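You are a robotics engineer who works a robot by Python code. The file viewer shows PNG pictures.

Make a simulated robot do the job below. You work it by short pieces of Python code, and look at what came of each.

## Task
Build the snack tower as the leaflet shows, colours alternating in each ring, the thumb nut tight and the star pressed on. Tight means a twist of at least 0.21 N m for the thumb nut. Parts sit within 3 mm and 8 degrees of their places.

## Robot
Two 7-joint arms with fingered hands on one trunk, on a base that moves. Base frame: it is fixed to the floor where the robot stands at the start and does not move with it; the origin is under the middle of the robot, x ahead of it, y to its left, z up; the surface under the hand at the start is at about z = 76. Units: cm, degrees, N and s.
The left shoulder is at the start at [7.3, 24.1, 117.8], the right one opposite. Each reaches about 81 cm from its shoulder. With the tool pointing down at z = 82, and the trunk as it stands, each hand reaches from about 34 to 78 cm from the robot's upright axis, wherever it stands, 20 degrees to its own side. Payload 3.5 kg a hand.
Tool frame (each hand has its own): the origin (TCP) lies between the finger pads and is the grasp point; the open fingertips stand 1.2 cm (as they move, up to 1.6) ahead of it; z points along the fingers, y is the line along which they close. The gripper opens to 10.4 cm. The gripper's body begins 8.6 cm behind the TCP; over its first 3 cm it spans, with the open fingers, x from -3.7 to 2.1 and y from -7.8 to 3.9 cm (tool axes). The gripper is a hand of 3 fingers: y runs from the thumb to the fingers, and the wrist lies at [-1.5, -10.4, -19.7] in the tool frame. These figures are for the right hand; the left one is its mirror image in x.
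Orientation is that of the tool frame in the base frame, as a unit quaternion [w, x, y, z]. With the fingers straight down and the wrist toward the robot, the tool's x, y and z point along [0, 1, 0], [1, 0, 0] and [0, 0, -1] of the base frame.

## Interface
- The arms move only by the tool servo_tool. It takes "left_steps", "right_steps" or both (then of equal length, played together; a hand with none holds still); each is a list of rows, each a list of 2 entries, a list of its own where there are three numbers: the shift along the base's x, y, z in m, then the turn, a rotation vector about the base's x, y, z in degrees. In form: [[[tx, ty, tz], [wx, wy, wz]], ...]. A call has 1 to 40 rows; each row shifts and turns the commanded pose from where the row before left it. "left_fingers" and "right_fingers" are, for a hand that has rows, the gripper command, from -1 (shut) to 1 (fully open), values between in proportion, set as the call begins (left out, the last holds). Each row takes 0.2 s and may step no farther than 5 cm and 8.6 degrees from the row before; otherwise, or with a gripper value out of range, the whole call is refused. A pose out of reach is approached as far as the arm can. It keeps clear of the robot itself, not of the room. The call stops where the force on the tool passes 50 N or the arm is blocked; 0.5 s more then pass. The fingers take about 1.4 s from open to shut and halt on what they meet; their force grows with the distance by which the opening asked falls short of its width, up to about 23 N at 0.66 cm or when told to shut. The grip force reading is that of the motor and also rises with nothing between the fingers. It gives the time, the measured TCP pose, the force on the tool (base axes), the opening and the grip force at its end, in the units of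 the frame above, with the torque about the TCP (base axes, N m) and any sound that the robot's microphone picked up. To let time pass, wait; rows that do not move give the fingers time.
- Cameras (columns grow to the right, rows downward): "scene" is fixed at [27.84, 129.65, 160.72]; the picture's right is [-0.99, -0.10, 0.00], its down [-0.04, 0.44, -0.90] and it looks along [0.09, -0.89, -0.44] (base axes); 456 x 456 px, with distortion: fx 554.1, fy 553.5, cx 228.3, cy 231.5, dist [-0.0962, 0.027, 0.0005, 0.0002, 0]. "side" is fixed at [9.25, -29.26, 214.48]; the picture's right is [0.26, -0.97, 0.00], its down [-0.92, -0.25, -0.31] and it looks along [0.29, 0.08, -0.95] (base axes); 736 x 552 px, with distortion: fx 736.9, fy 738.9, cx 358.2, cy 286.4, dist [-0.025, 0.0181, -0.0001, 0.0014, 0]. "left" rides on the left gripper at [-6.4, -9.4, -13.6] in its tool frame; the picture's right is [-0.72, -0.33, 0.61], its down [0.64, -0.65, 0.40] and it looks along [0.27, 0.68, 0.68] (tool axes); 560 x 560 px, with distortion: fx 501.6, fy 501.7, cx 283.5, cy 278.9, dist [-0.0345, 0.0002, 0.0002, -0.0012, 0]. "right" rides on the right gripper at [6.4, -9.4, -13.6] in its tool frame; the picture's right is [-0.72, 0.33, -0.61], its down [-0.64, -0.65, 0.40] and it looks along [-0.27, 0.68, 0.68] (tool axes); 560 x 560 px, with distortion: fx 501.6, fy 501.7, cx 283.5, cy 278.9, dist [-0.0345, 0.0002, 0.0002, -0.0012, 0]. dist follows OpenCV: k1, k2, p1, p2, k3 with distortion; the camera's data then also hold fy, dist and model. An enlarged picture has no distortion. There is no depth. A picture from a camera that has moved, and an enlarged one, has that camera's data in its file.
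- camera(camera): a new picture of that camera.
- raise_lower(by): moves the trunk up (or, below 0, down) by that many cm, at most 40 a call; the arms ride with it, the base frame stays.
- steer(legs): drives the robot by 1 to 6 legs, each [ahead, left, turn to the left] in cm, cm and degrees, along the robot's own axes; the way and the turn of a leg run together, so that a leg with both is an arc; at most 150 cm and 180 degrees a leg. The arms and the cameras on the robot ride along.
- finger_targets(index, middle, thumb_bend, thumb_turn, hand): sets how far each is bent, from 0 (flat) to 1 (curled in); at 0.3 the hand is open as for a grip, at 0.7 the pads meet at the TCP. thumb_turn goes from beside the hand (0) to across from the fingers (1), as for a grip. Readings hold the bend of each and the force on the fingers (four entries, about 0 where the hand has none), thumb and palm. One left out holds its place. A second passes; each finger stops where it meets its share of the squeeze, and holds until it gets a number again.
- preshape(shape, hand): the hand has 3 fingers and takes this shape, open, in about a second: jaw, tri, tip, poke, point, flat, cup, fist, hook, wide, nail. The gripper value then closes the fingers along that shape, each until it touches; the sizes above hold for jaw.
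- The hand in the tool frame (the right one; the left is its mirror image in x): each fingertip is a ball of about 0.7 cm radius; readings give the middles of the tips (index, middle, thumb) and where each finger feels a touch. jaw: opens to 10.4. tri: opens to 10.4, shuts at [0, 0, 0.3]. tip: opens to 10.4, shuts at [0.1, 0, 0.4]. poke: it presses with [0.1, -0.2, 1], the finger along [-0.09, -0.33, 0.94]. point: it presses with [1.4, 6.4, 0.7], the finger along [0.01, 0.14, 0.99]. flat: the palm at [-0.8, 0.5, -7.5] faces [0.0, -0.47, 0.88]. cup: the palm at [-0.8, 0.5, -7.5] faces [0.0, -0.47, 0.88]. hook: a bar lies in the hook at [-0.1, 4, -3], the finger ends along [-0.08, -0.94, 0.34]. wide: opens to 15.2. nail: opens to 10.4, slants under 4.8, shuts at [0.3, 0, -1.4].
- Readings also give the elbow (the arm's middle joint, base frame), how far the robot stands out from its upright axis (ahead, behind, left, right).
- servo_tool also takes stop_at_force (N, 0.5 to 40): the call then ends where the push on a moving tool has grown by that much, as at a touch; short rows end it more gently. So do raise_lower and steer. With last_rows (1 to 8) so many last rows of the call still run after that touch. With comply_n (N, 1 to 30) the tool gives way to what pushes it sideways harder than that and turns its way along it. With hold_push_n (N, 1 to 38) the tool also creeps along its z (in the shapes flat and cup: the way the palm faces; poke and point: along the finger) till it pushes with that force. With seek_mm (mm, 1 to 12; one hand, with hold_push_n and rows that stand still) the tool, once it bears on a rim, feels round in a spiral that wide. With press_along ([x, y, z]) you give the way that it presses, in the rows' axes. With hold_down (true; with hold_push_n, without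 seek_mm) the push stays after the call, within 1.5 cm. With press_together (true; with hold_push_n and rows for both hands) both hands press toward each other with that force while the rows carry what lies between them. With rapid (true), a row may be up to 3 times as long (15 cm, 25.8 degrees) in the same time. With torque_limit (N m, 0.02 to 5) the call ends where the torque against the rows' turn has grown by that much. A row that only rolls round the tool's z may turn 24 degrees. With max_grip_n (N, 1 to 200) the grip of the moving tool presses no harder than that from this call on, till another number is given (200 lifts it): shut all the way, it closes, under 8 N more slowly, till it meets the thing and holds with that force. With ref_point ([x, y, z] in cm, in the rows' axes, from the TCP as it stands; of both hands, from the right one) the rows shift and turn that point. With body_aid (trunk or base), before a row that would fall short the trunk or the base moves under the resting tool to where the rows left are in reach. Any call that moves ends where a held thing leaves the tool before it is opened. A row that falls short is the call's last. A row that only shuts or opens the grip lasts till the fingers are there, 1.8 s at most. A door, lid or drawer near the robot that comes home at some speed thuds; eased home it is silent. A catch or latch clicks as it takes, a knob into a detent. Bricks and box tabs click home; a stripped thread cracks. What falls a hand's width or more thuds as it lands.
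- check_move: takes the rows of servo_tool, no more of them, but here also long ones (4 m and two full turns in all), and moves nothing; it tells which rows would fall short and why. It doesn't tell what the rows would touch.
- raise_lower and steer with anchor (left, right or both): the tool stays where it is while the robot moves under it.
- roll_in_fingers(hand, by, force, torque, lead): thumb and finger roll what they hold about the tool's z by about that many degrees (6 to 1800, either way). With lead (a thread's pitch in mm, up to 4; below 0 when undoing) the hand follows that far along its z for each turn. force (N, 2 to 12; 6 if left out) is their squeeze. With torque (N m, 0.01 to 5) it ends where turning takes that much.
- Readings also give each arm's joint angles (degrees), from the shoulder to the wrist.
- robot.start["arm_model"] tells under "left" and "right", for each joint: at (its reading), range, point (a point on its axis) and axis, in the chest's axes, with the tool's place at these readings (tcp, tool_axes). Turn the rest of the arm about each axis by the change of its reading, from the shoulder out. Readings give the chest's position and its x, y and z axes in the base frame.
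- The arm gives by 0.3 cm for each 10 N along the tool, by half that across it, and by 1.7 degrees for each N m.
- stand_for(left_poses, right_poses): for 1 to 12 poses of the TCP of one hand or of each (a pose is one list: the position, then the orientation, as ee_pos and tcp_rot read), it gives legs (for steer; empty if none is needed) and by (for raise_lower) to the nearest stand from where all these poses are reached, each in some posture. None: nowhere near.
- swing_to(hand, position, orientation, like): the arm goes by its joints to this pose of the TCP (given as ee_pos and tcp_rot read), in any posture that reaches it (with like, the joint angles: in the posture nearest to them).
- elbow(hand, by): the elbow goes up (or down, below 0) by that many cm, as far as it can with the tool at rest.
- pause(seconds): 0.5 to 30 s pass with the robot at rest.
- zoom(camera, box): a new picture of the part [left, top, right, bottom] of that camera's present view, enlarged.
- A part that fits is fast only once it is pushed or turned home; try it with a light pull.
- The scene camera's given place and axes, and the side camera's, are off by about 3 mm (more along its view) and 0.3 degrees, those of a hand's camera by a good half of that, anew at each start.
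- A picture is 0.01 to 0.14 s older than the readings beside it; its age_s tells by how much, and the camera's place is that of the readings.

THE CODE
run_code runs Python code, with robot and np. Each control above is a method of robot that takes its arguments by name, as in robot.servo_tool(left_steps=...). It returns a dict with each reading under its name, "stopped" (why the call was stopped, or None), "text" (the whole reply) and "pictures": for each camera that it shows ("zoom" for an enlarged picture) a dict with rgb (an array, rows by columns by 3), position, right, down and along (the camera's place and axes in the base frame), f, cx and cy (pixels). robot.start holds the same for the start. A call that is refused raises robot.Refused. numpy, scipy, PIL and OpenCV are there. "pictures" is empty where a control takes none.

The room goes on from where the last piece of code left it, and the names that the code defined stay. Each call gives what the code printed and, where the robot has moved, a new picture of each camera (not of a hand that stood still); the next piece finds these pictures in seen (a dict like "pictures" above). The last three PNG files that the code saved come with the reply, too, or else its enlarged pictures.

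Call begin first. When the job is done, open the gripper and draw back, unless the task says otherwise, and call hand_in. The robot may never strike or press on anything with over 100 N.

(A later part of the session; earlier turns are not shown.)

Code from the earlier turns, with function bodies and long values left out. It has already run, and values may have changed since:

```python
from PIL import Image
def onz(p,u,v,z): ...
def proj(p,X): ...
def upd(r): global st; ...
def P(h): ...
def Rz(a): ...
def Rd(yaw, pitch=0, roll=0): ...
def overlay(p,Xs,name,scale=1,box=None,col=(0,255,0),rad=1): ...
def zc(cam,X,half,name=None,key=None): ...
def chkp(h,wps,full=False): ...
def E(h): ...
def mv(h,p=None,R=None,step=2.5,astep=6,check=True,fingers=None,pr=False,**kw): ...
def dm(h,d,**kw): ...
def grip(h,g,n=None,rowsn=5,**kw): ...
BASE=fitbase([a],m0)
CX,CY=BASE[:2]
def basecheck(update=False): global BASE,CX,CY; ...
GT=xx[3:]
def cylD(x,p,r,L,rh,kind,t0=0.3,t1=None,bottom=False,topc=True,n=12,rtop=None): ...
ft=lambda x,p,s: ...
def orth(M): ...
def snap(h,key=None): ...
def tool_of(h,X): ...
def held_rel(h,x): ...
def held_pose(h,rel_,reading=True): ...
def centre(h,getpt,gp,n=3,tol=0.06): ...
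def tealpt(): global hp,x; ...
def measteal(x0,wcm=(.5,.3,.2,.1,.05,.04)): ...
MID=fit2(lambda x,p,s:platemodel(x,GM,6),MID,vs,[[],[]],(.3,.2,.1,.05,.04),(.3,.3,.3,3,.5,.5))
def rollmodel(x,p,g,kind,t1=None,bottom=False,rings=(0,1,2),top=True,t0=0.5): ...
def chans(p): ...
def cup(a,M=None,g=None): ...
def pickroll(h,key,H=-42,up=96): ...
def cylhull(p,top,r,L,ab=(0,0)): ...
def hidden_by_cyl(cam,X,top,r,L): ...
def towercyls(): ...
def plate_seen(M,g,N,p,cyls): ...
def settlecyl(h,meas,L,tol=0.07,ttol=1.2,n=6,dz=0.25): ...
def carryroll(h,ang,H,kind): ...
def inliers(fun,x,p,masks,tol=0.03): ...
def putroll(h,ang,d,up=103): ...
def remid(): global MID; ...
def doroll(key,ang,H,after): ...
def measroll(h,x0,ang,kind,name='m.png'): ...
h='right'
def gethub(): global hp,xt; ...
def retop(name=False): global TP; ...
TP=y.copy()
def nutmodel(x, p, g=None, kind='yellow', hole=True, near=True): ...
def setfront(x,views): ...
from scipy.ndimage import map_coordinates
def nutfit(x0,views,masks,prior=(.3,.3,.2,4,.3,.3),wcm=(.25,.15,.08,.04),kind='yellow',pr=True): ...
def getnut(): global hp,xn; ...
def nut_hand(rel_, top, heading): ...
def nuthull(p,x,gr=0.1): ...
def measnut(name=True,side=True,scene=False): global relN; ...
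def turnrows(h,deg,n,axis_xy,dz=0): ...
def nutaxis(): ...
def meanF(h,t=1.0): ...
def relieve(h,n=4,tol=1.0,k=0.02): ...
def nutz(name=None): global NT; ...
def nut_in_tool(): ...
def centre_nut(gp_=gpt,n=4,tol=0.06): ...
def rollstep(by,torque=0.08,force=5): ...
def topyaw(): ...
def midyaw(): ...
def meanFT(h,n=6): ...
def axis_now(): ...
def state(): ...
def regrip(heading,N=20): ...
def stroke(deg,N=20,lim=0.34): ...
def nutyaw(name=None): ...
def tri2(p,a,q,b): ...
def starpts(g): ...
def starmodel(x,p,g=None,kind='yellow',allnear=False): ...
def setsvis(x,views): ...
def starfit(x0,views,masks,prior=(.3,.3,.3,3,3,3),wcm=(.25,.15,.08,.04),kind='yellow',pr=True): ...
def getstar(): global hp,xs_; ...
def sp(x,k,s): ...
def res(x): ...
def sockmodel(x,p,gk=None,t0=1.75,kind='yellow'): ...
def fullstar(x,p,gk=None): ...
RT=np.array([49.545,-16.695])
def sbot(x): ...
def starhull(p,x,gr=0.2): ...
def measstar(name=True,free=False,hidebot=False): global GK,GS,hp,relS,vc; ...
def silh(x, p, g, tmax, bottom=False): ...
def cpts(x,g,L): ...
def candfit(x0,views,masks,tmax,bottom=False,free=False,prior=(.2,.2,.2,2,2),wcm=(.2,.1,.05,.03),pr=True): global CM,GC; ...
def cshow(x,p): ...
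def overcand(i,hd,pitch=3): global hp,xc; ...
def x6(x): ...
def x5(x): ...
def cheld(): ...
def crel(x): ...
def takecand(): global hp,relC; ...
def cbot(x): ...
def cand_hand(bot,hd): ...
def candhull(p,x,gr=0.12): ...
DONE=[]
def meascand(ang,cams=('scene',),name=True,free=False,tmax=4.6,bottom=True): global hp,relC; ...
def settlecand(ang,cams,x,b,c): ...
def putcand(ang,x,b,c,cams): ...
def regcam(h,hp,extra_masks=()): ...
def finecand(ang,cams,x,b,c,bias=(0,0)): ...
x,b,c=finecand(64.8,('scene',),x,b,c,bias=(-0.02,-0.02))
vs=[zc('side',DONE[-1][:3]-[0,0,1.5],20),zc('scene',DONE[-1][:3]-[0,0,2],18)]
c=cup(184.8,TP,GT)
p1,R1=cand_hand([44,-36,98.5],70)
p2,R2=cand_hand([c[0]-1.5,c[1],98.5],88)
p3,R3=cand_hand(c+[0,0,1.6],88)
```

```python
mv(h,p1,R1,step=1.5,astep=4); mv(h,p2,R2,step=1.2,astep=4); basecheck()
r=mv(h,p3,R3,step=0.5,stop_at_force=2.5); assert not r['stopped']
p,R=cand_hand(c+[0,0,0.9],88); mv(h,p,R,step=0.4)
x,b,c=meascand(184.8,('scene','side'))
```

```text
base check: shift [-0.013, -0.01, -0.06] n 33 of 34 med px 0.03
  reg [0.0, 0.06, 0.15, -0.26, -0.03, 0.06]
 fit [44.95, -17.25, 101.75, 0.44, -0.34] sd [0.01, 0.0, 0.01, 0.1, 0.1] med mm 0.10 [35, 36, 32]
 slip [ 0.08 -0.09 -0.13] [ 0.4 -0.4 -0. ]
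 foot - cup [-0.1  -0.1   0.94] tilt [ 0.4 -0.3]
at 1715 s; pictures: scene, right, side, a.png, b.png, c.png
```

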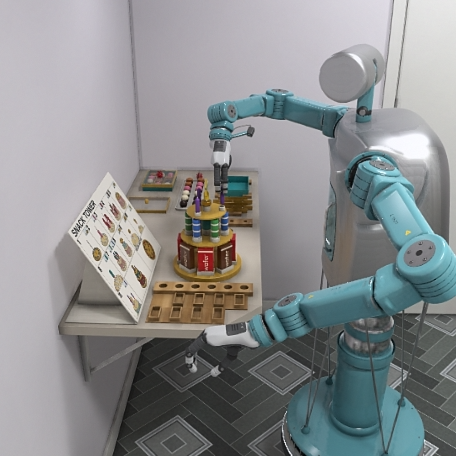

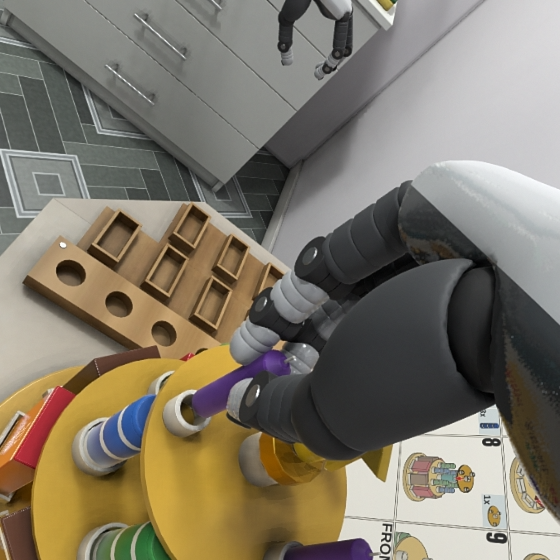

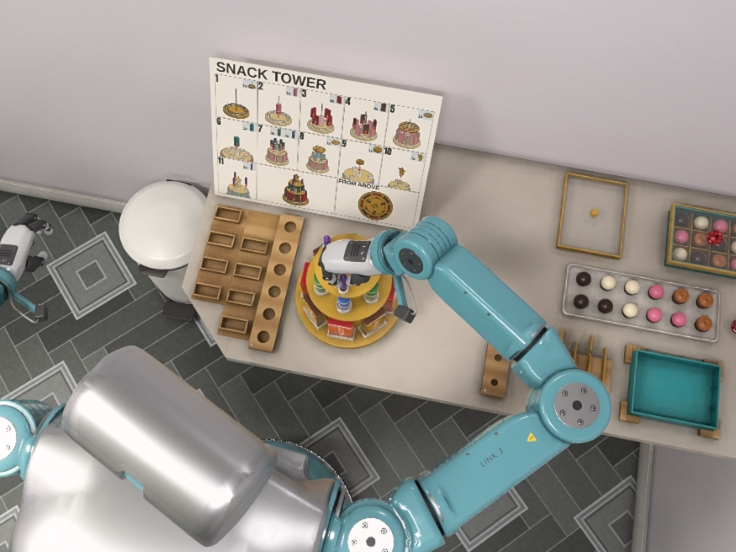

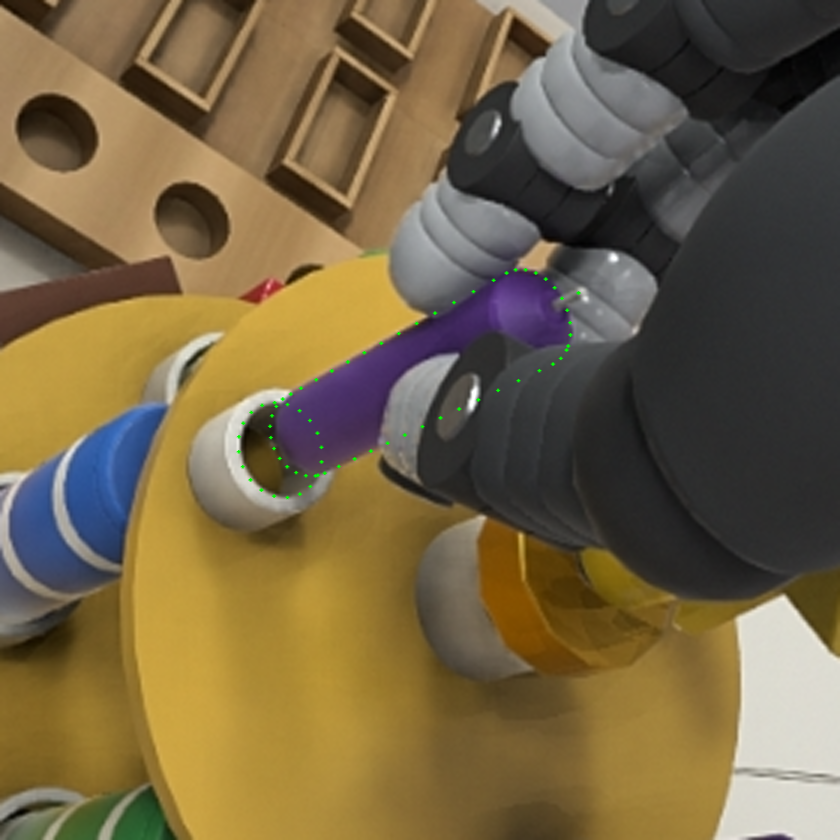

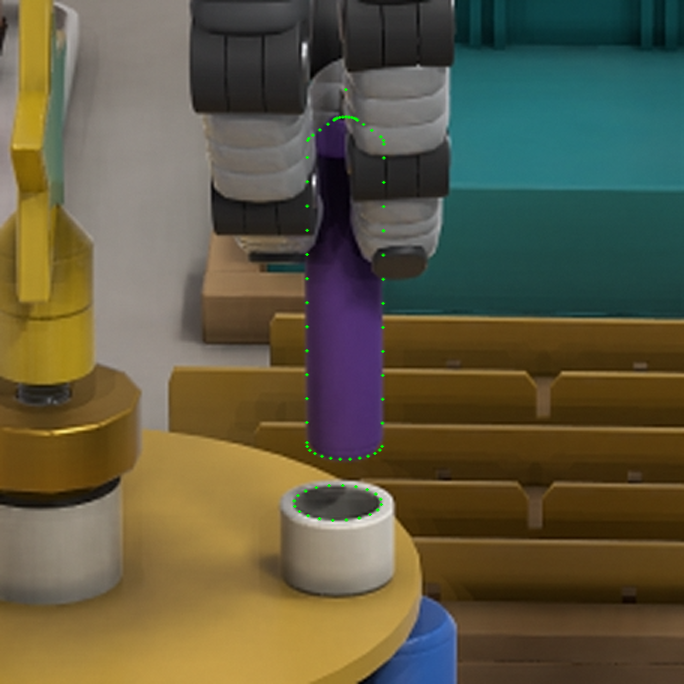

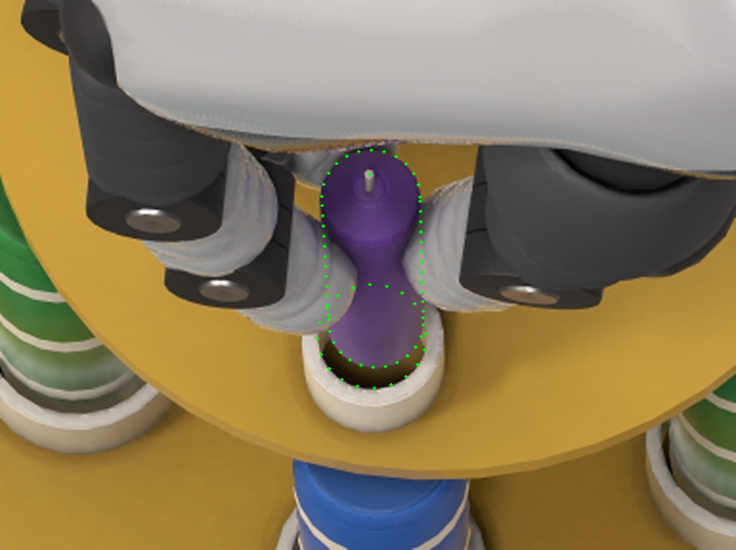

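```python
cams=('scene','side')
dm(h,c+[0,0,0.25]-b,step=0.2,check=False); x,b,c=meascand(184.8,cams,name=False)
x,b,c=finecand(184.8,cams,x,b,c)
```

```text
reg [0.11, 0.11, 0.15, -0.22, -0.04, 0.05]
 fit [45.04, -17.18, 101.1, 0.46, -0.29] sd [0.01, 0.0, 0.01, 0.1, 0.1] med mm 0.11 [36, 34, 34]
 slip [ 0.01 -0.02 -0.02] [-0.1 -0.  -0. ]
 foot - cup [-0.01 -0.03  0.29] tilt [ 0.5 -0.3]
  reg [-0.08, -0.04, 0.08, -0.19, -0.03, 0.02]
 fit [45.06, -17.18, 100.99, 0.38, -0.08] sd [0.01, 0.01, 0.01, 0.1, 0.11] med mm 0.11 [35, 35, 33]
 slip [0.   0.01 0.01] [-0.1  0.1  0. ]
 foot - cup [-0.01 -0.04  0.18] tilt [ 0.4 -0.1]
rest [0.01 0.04]
  reg [0.04, 0.04, 0.08, -0.08, -0.04, -0.01]
 fit [45.11, -17.19, 100.25, 0.69, -0.75] sd [0.01, 0.01, 0.01, 0.35, 0.19] med mm 0.07 [21, 17, 22]
 slip [ 0.01 -0.03 -0.01] [ 0.7 -0.4 -0. ]
 foot - cup [ 0.1  -0.02 -0.56] tilt [ 0.7 -0.8]
at 1721 s; pictures: scene, right, side, a.png, b.png, c.png
```

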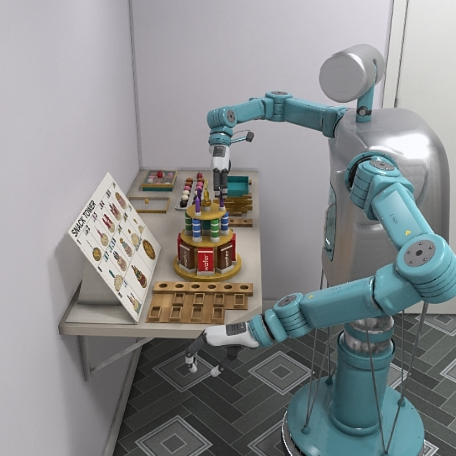

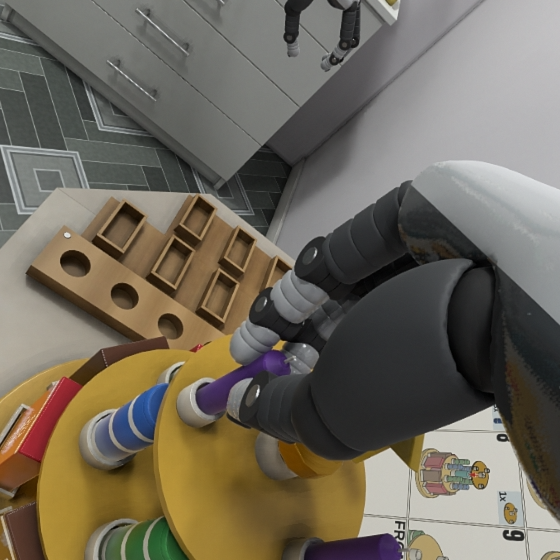

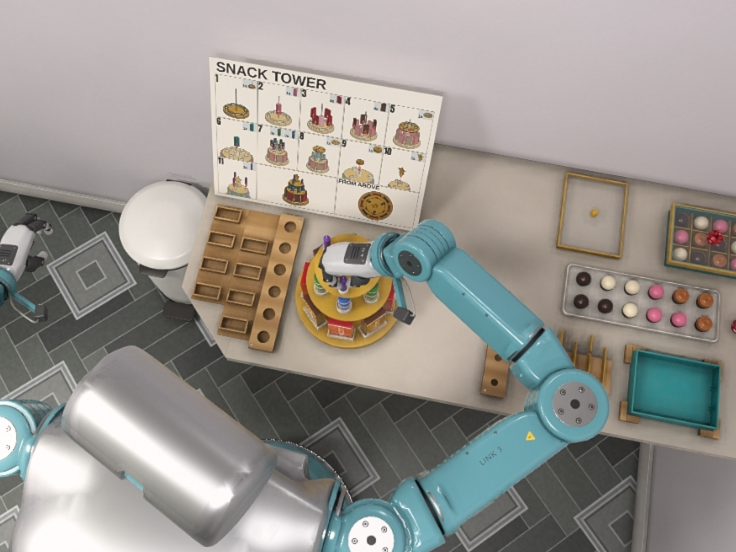

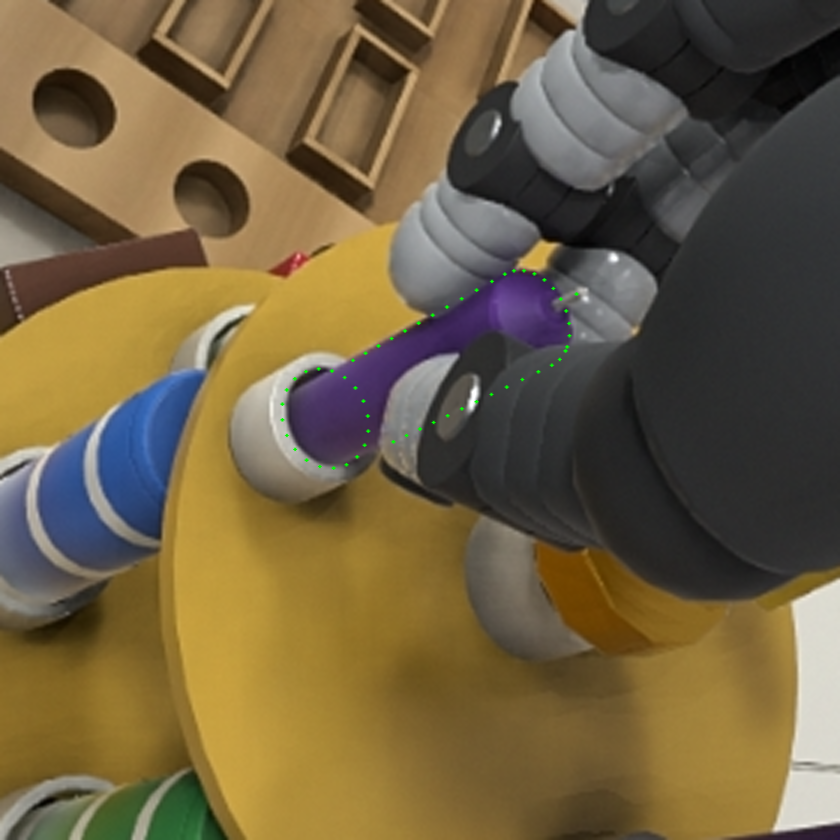

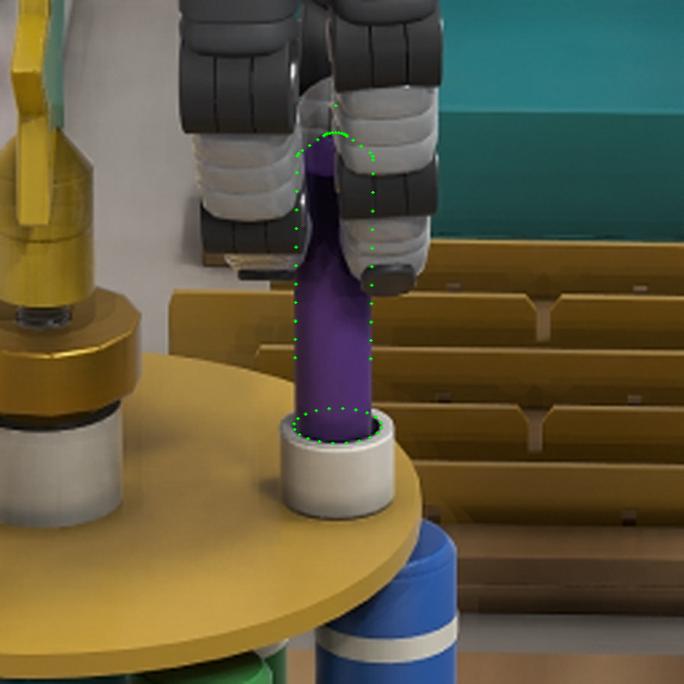

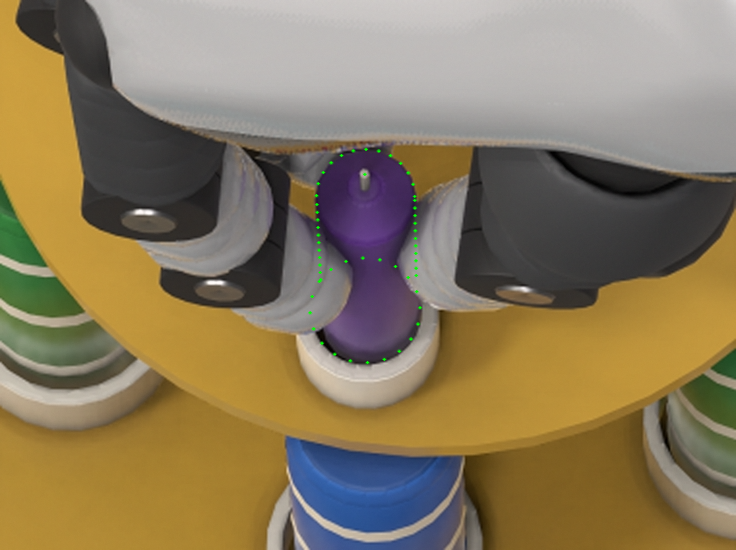

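```python
putcand(184.8,x,b,c,cams)
mv(h,[45,-36,106.5],Rd(60),step=1.5); mv(h,[46,-52,102],Rd(20),step=2)
basecheck(); retop(); q=midyaw(); MID[3]=q[2]
for i,a in enumerate((304.8,64.8,184.8)):
    c=cup(a,TP,GT); x0=np.array([c[0],c[1],99.62,0,0])
    vs=[zc('side',x0[:3]-[0,0,1.5],20),zc('scene',x0[:3]-[0,0,2],18)]
    DONE[i]=candfit(x0,vs,[[],[]],3.2,pr=False)
    ideal=np.array([*RT,0])+Rz(BASE[3]+round((a-4.8)/60)*60)@[4.5,0,0]
    print(a,'foot-cup',(cbot(DONE[i])-c).round(2),'tilt',DONE[i][3:].round(1),'mid vs ideal',((DONE[i][:2]+cbot(DONE[i])[:2])/2-ideal[:2]).round(2))
v=zc('scene',[CX,CY,90],62); overlay(v,[],'a.png',1.8)
v=zc('side',[CX,CY,88],72); overlay(v,[],'b.png',1.3)
v=zc('side',[69,-9,82],60); overlay(v,[],'c.png',1.3);
```

```text
STOP: stopped in row 12 (right hand): the force on the tool changed by as much as was asked; the commanded pose now lies on the row's line, as far along as the tool got F [-0.5, -0.1, 0.7]
went 0.6226848223824817 of 0.631187118882965
  reg [-0.01, -0.06, 0.09, 0.01, -0.02, -0.02]
 fit [45.01, -17.13, 99.73, 0.89, -1.23] sd [0.01, 0.01, 0.01, 0.38, 0.21] med mm 0.07 [23, 14, 22]
 slip [ 0.    0.01 -0.01] [ 0.4 -0.1  0. ]
 foot - cup [ 0.04  0.05 -1.07] tilt [ 0.9 -1.2]
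gap 2.62 grip 0.1 ff [0.0, 0.0, 0.0, 0.0, 0.1, 0.0] tips [[0.75, 1.92, 0.28], [-0.92, 1.89, 0.44], [-0.03, -2.02, 0.28]] F [-0.1, 0.4, -0.1]
 base check: shift [-0.014, -0.013, -0.077] n 34 of 34 med px 0.13
 fit [49.56, -16.68, 94.36, -174.56, -0.06, -0.16] sd [0.0, 0.0, 0.0, 0.04, 0.04, 0.05] med mm 0.09 [125, 106]
 mid plate (scene) [49.6  86.56 65.68]
304.8 foot-cup [ 0.1   0.08 -1.16] tilt [ 0.2 -1. ] mid vs ideal [0.12 0.11]
64.8 foot-cup [ 0.05  0.04 -1.06] tilt [-0.1 -0.1] mid vs ideal [0.01 0.08]
184.8 foot-cup [ 0.    0.05 -1.07] tilt [ 0.2 -0.3] mid vs ideal [ 0. -0.]
at 1739 s; pictures: scene, right, side, a.png, b.png, c.png
```

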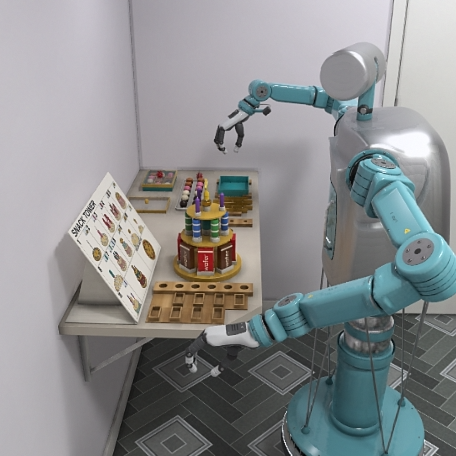

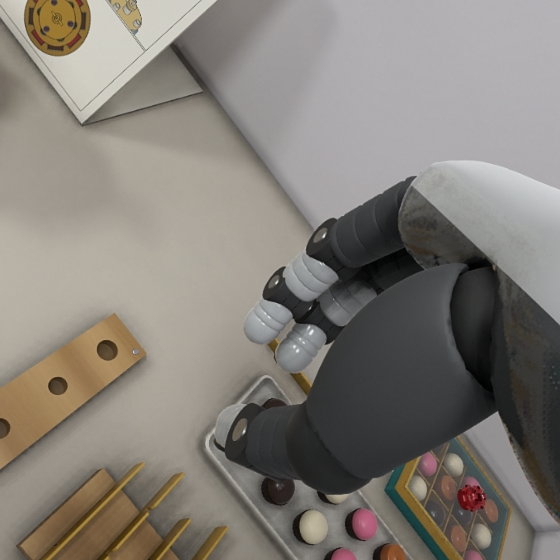

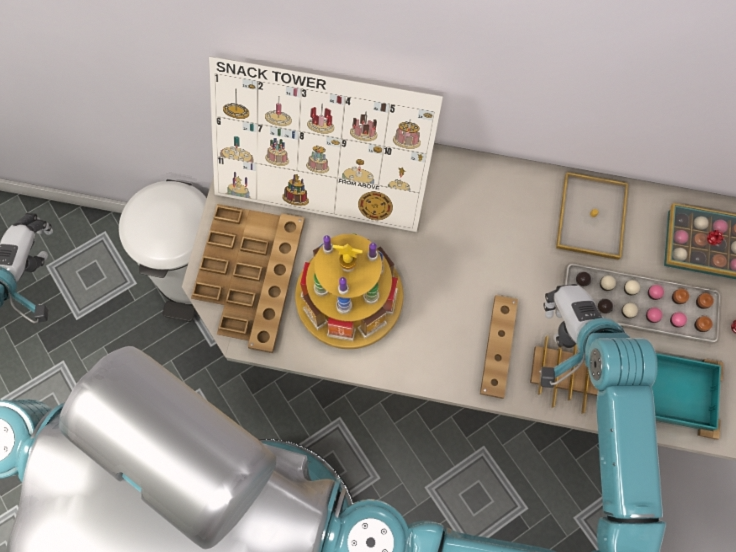

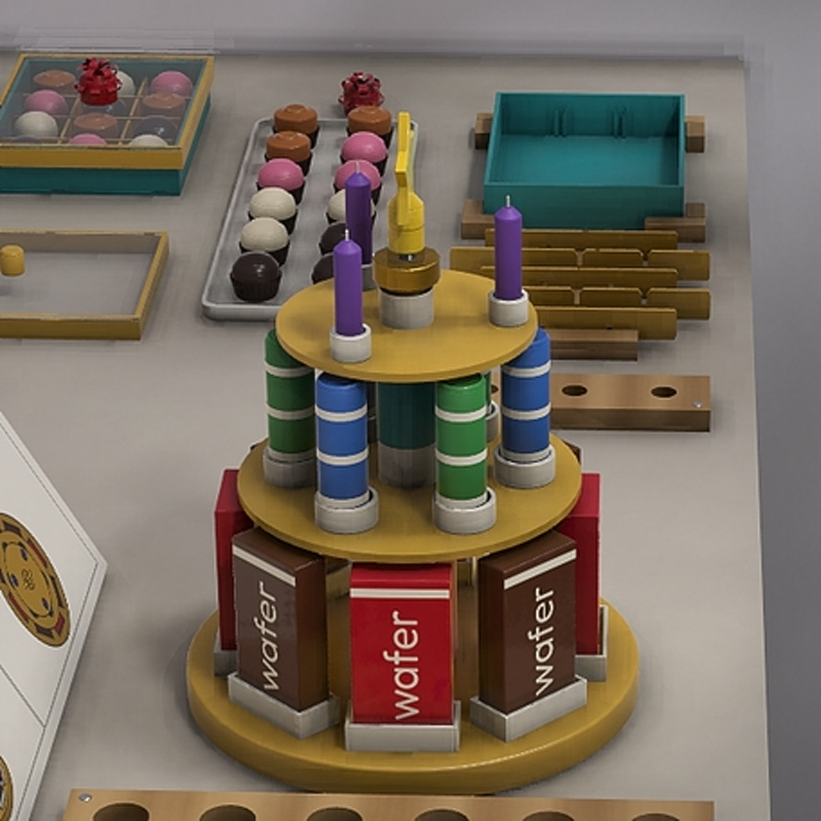

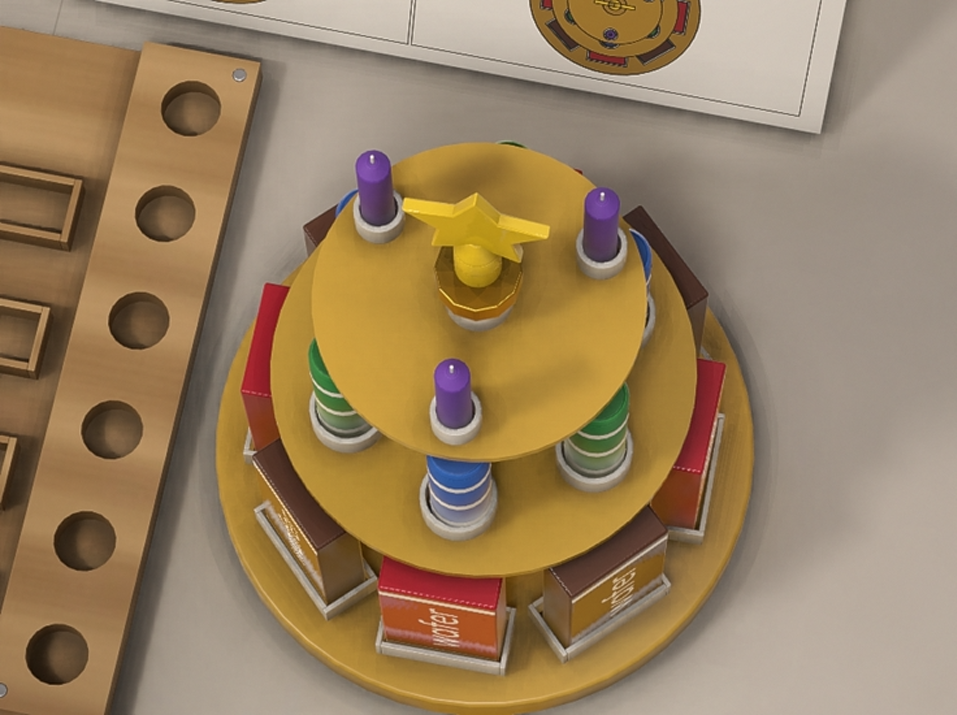

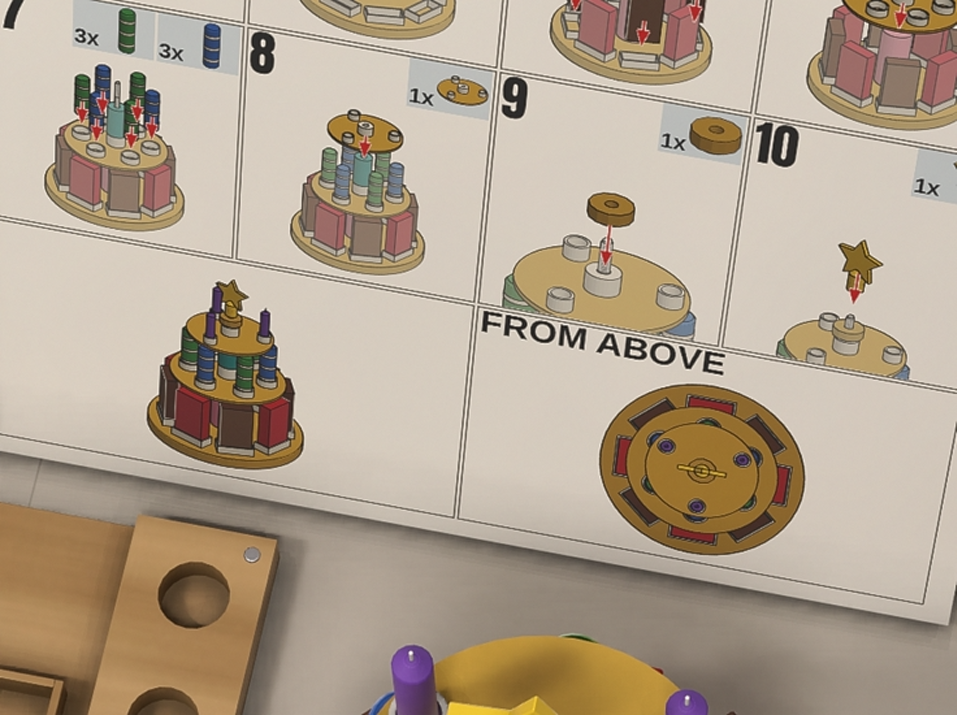

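```python
for i,a in enumerate((304.8,64.8,184.8)):
    w=np.array([DONE[i][0],DONE[i][1],100.4]); v=zc('scene',w,10); o=onz
    im=v['rgb'].astype(float); zs=np.arange(99.3,100.9,0.01)
    best=[]
    for z in zs:
        uv=proj(v,np.array([[w[0]+dx,w[1],z] for dx in np.linspace(-.5,.5,41)])); px=np.stack([map_coordinates(im[...,k],[uv[:,1],uv[:,0]],order=1) for k in range(3)],1)
        best.append(((px[:,2]>px[:,1]*1.45)&(px[:,2]>px[:,0]*1.1)).sum())
    best=np.array(best); print(a,'purple width profile',[(round(z,2),int(n)) for z,n in zip(zs[::10],best[::10])])
    overlay(v,np.array([[w[0]+dx,w[1],z] for z in(99.62,100.47) for dx in(-.58,0,.58)]),'w%d.png'%i,0.8,rad=1.5)
ims=[np.array(Image.open('w%d.png'%i)) for i in range(3)]; Image.fromarray(np.concatenate(ims,1)).save('a.png')
x=nutyaw()
s0=robot.start['pictures']['side']['rgb']; s1=robot.camera(camera='side')['pictures']['side']['rgb']
Image.fromarray(np.concatenate([s0[40:470,150:736],s1[40:470,150:736]],0).astype(np.uint8)).save('b.png')
import os
for i in range(3): os.remove('w%d.png'%i)
```

```text
304.8 purple width profile [(np.float64(99.3), 41), (np.float64(99.4), 41), (np.float64(99.5), 41), (np.float64(99.6), 41), (np.float64(99.7), 41), (np.float64(99.8), 37), (np.float64(99.9), 28), (np.float64(100.0), 20), (np.float64(100.1), 1), (np.float64(100.2), 0), (np.float64(100.3), 0), (np.float64(100.4), 0), (np.float64(100.5), 0), (np.float64(100.6), 0), (np.float64(100.7), 0), (np.float64(100.8), 0), (np.float64(100.9), 0)]
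64.8 purple width profile [(np.float64(99.3), 41), (np.float64(99.4), 41), (np.float64(99.5), 41), (np.float64(99.6), 41), (np.float64(99.7), 41), (np.float64(99.8), 40), (np.float64(99.9), 37), (np.float64(100.0), 31), (np.float64(100.1), 22), (np.float64(100.2), 18), (np.float64(100.3), 18), (np.float64(100.4), 18), (np.float64(100.5), 18), (np.float64(100.6), 21), (np.float64(100.7), 22), (np.float64(100.8), 22), (np.float64(100.9), 22)]
184.8 purple width profile [(np.float64(99.3), 41), (np.float64(99.4), 41), (np.float64(99.5), 41), (np.float64(99.6), 41), (np.float64(99.7), 41), (np.float64(99.8), 39), (np.float64(99.9), 31), (np.float64(100.0), 22), (np.float64(100.1), 6), (np.float64(100.2), 0), (np.float64(100.3), 0), (np.float64(100.4), 0), (np.float64(100.5), 0), (np.float64(100.6), 0), (np.float64(100.7), 0), (np.float64(100.8), 0), (np.float64(100.9), 0)]
   [ 49.53 -16.71  97.65  -2.87  -0.01   0.  ] (19, 50)
   [ 49.52 -16.71  97.65  -1.79  -0.01   0.  ] (16, 50)
   [ 49.52 -16.72  97.65  23.39  -0.01   0.  ] (10, 50)
   [ 49.53 -16.71  97.65  26.63  -0.01   0.  ] (20, 50)
at 1739 s; pictures: a.png, b.png
```

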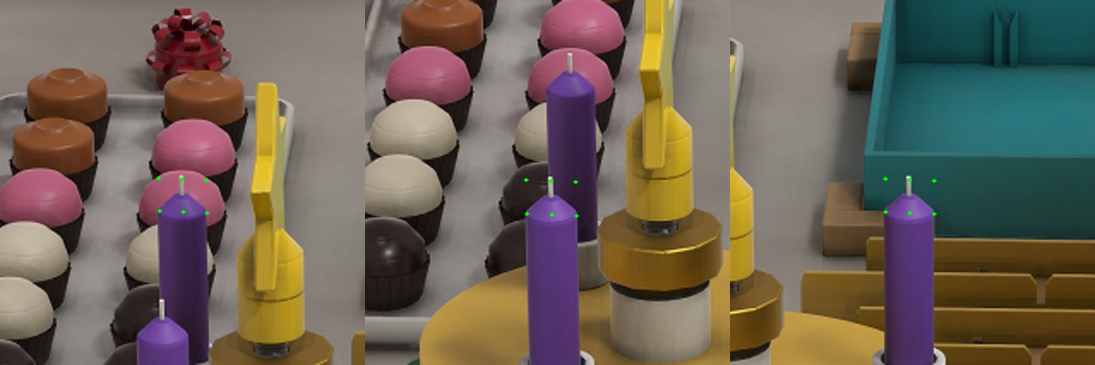

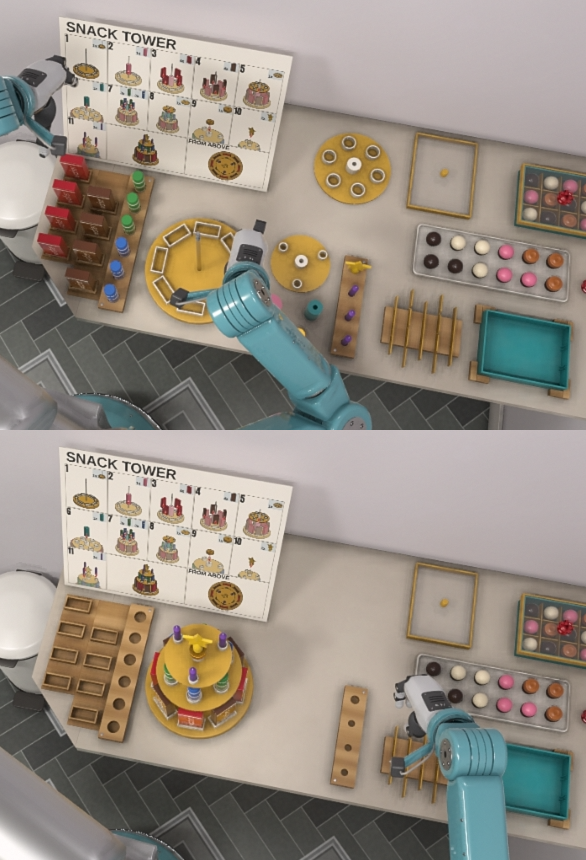

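```python
grip('right',1,200,6); grip('left',1,200,6)
upd(robot.pause(seconds=5)); basecheck(); retop(); midyaw()
v=zc('scene',[CX,CY,90],62); overlay(v,[],'a.png',1.6);
```

```text
gap 9.68 grip 0.1 ff [0.0, 0.1, 0.0, 0.0, 0.0, 0.0] tips [[0.95, 5.82, 0.3], [-0.79, 5.87, 0.37], [0.03, -5.99, 0.15]] F [0.1, -0.4, 0.3]
gap 9.77 grip 0.0 ff [0.0, 0.1, 0.0, 0.0, 0.0, 0.1] tips [[-0.89, 5.93, 0.23], [0.79, 5.87, 0.31], [-0.07, -5.89, 0.2]] F [-0.6, 1.1, 0.8]
 base check: shift [-0.014, -0.014, -0.077] n 34 of 34 med px 0.14
 fit [49.56, -16.68, 94.36, -174.58, -0.08, -0.21] sd [0.0, 0.0, 0.0, 0.04, 0.04, 0.05] med mm 0.09 [124, 105]
 mid plate (scene) [49.6  86.56 65.67]
at 1756 s; pictures: scene, right, left, side, a.png
```

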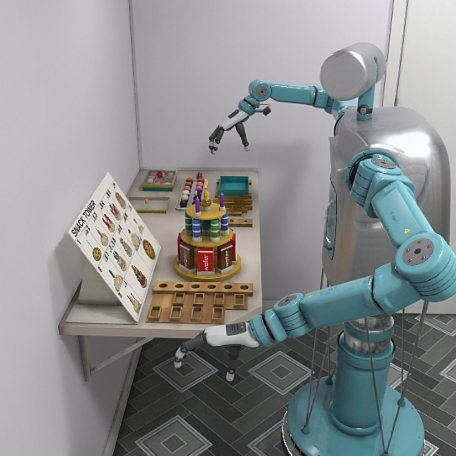

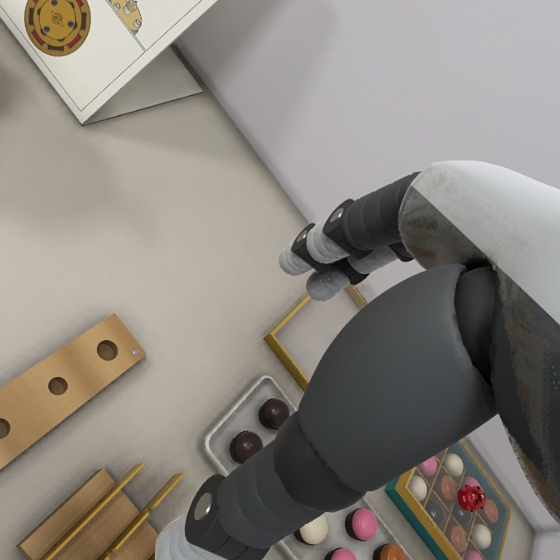

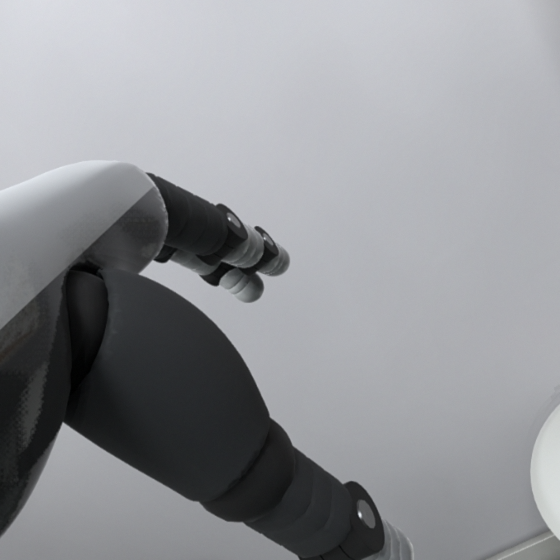

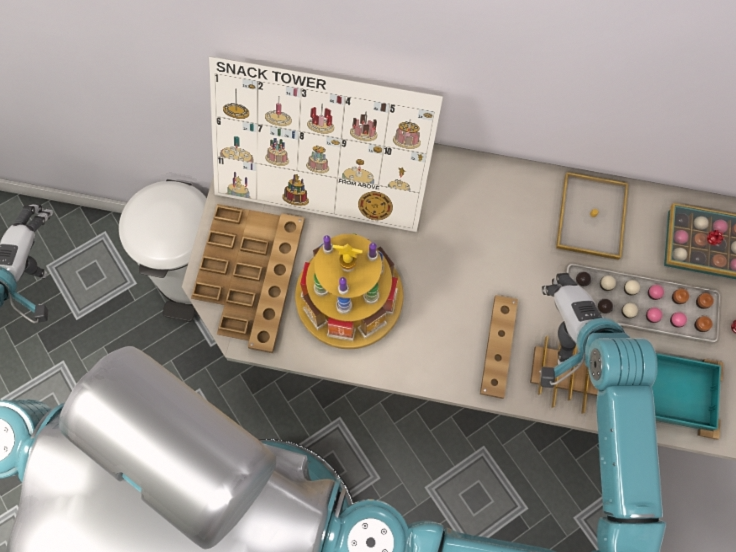

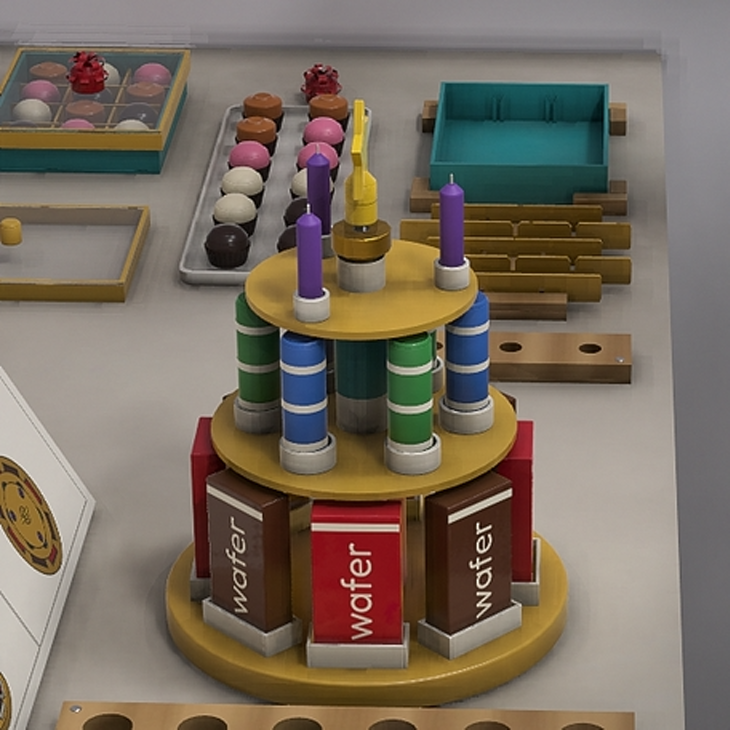

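Request:
hand_in()

```text
Handed in.
```

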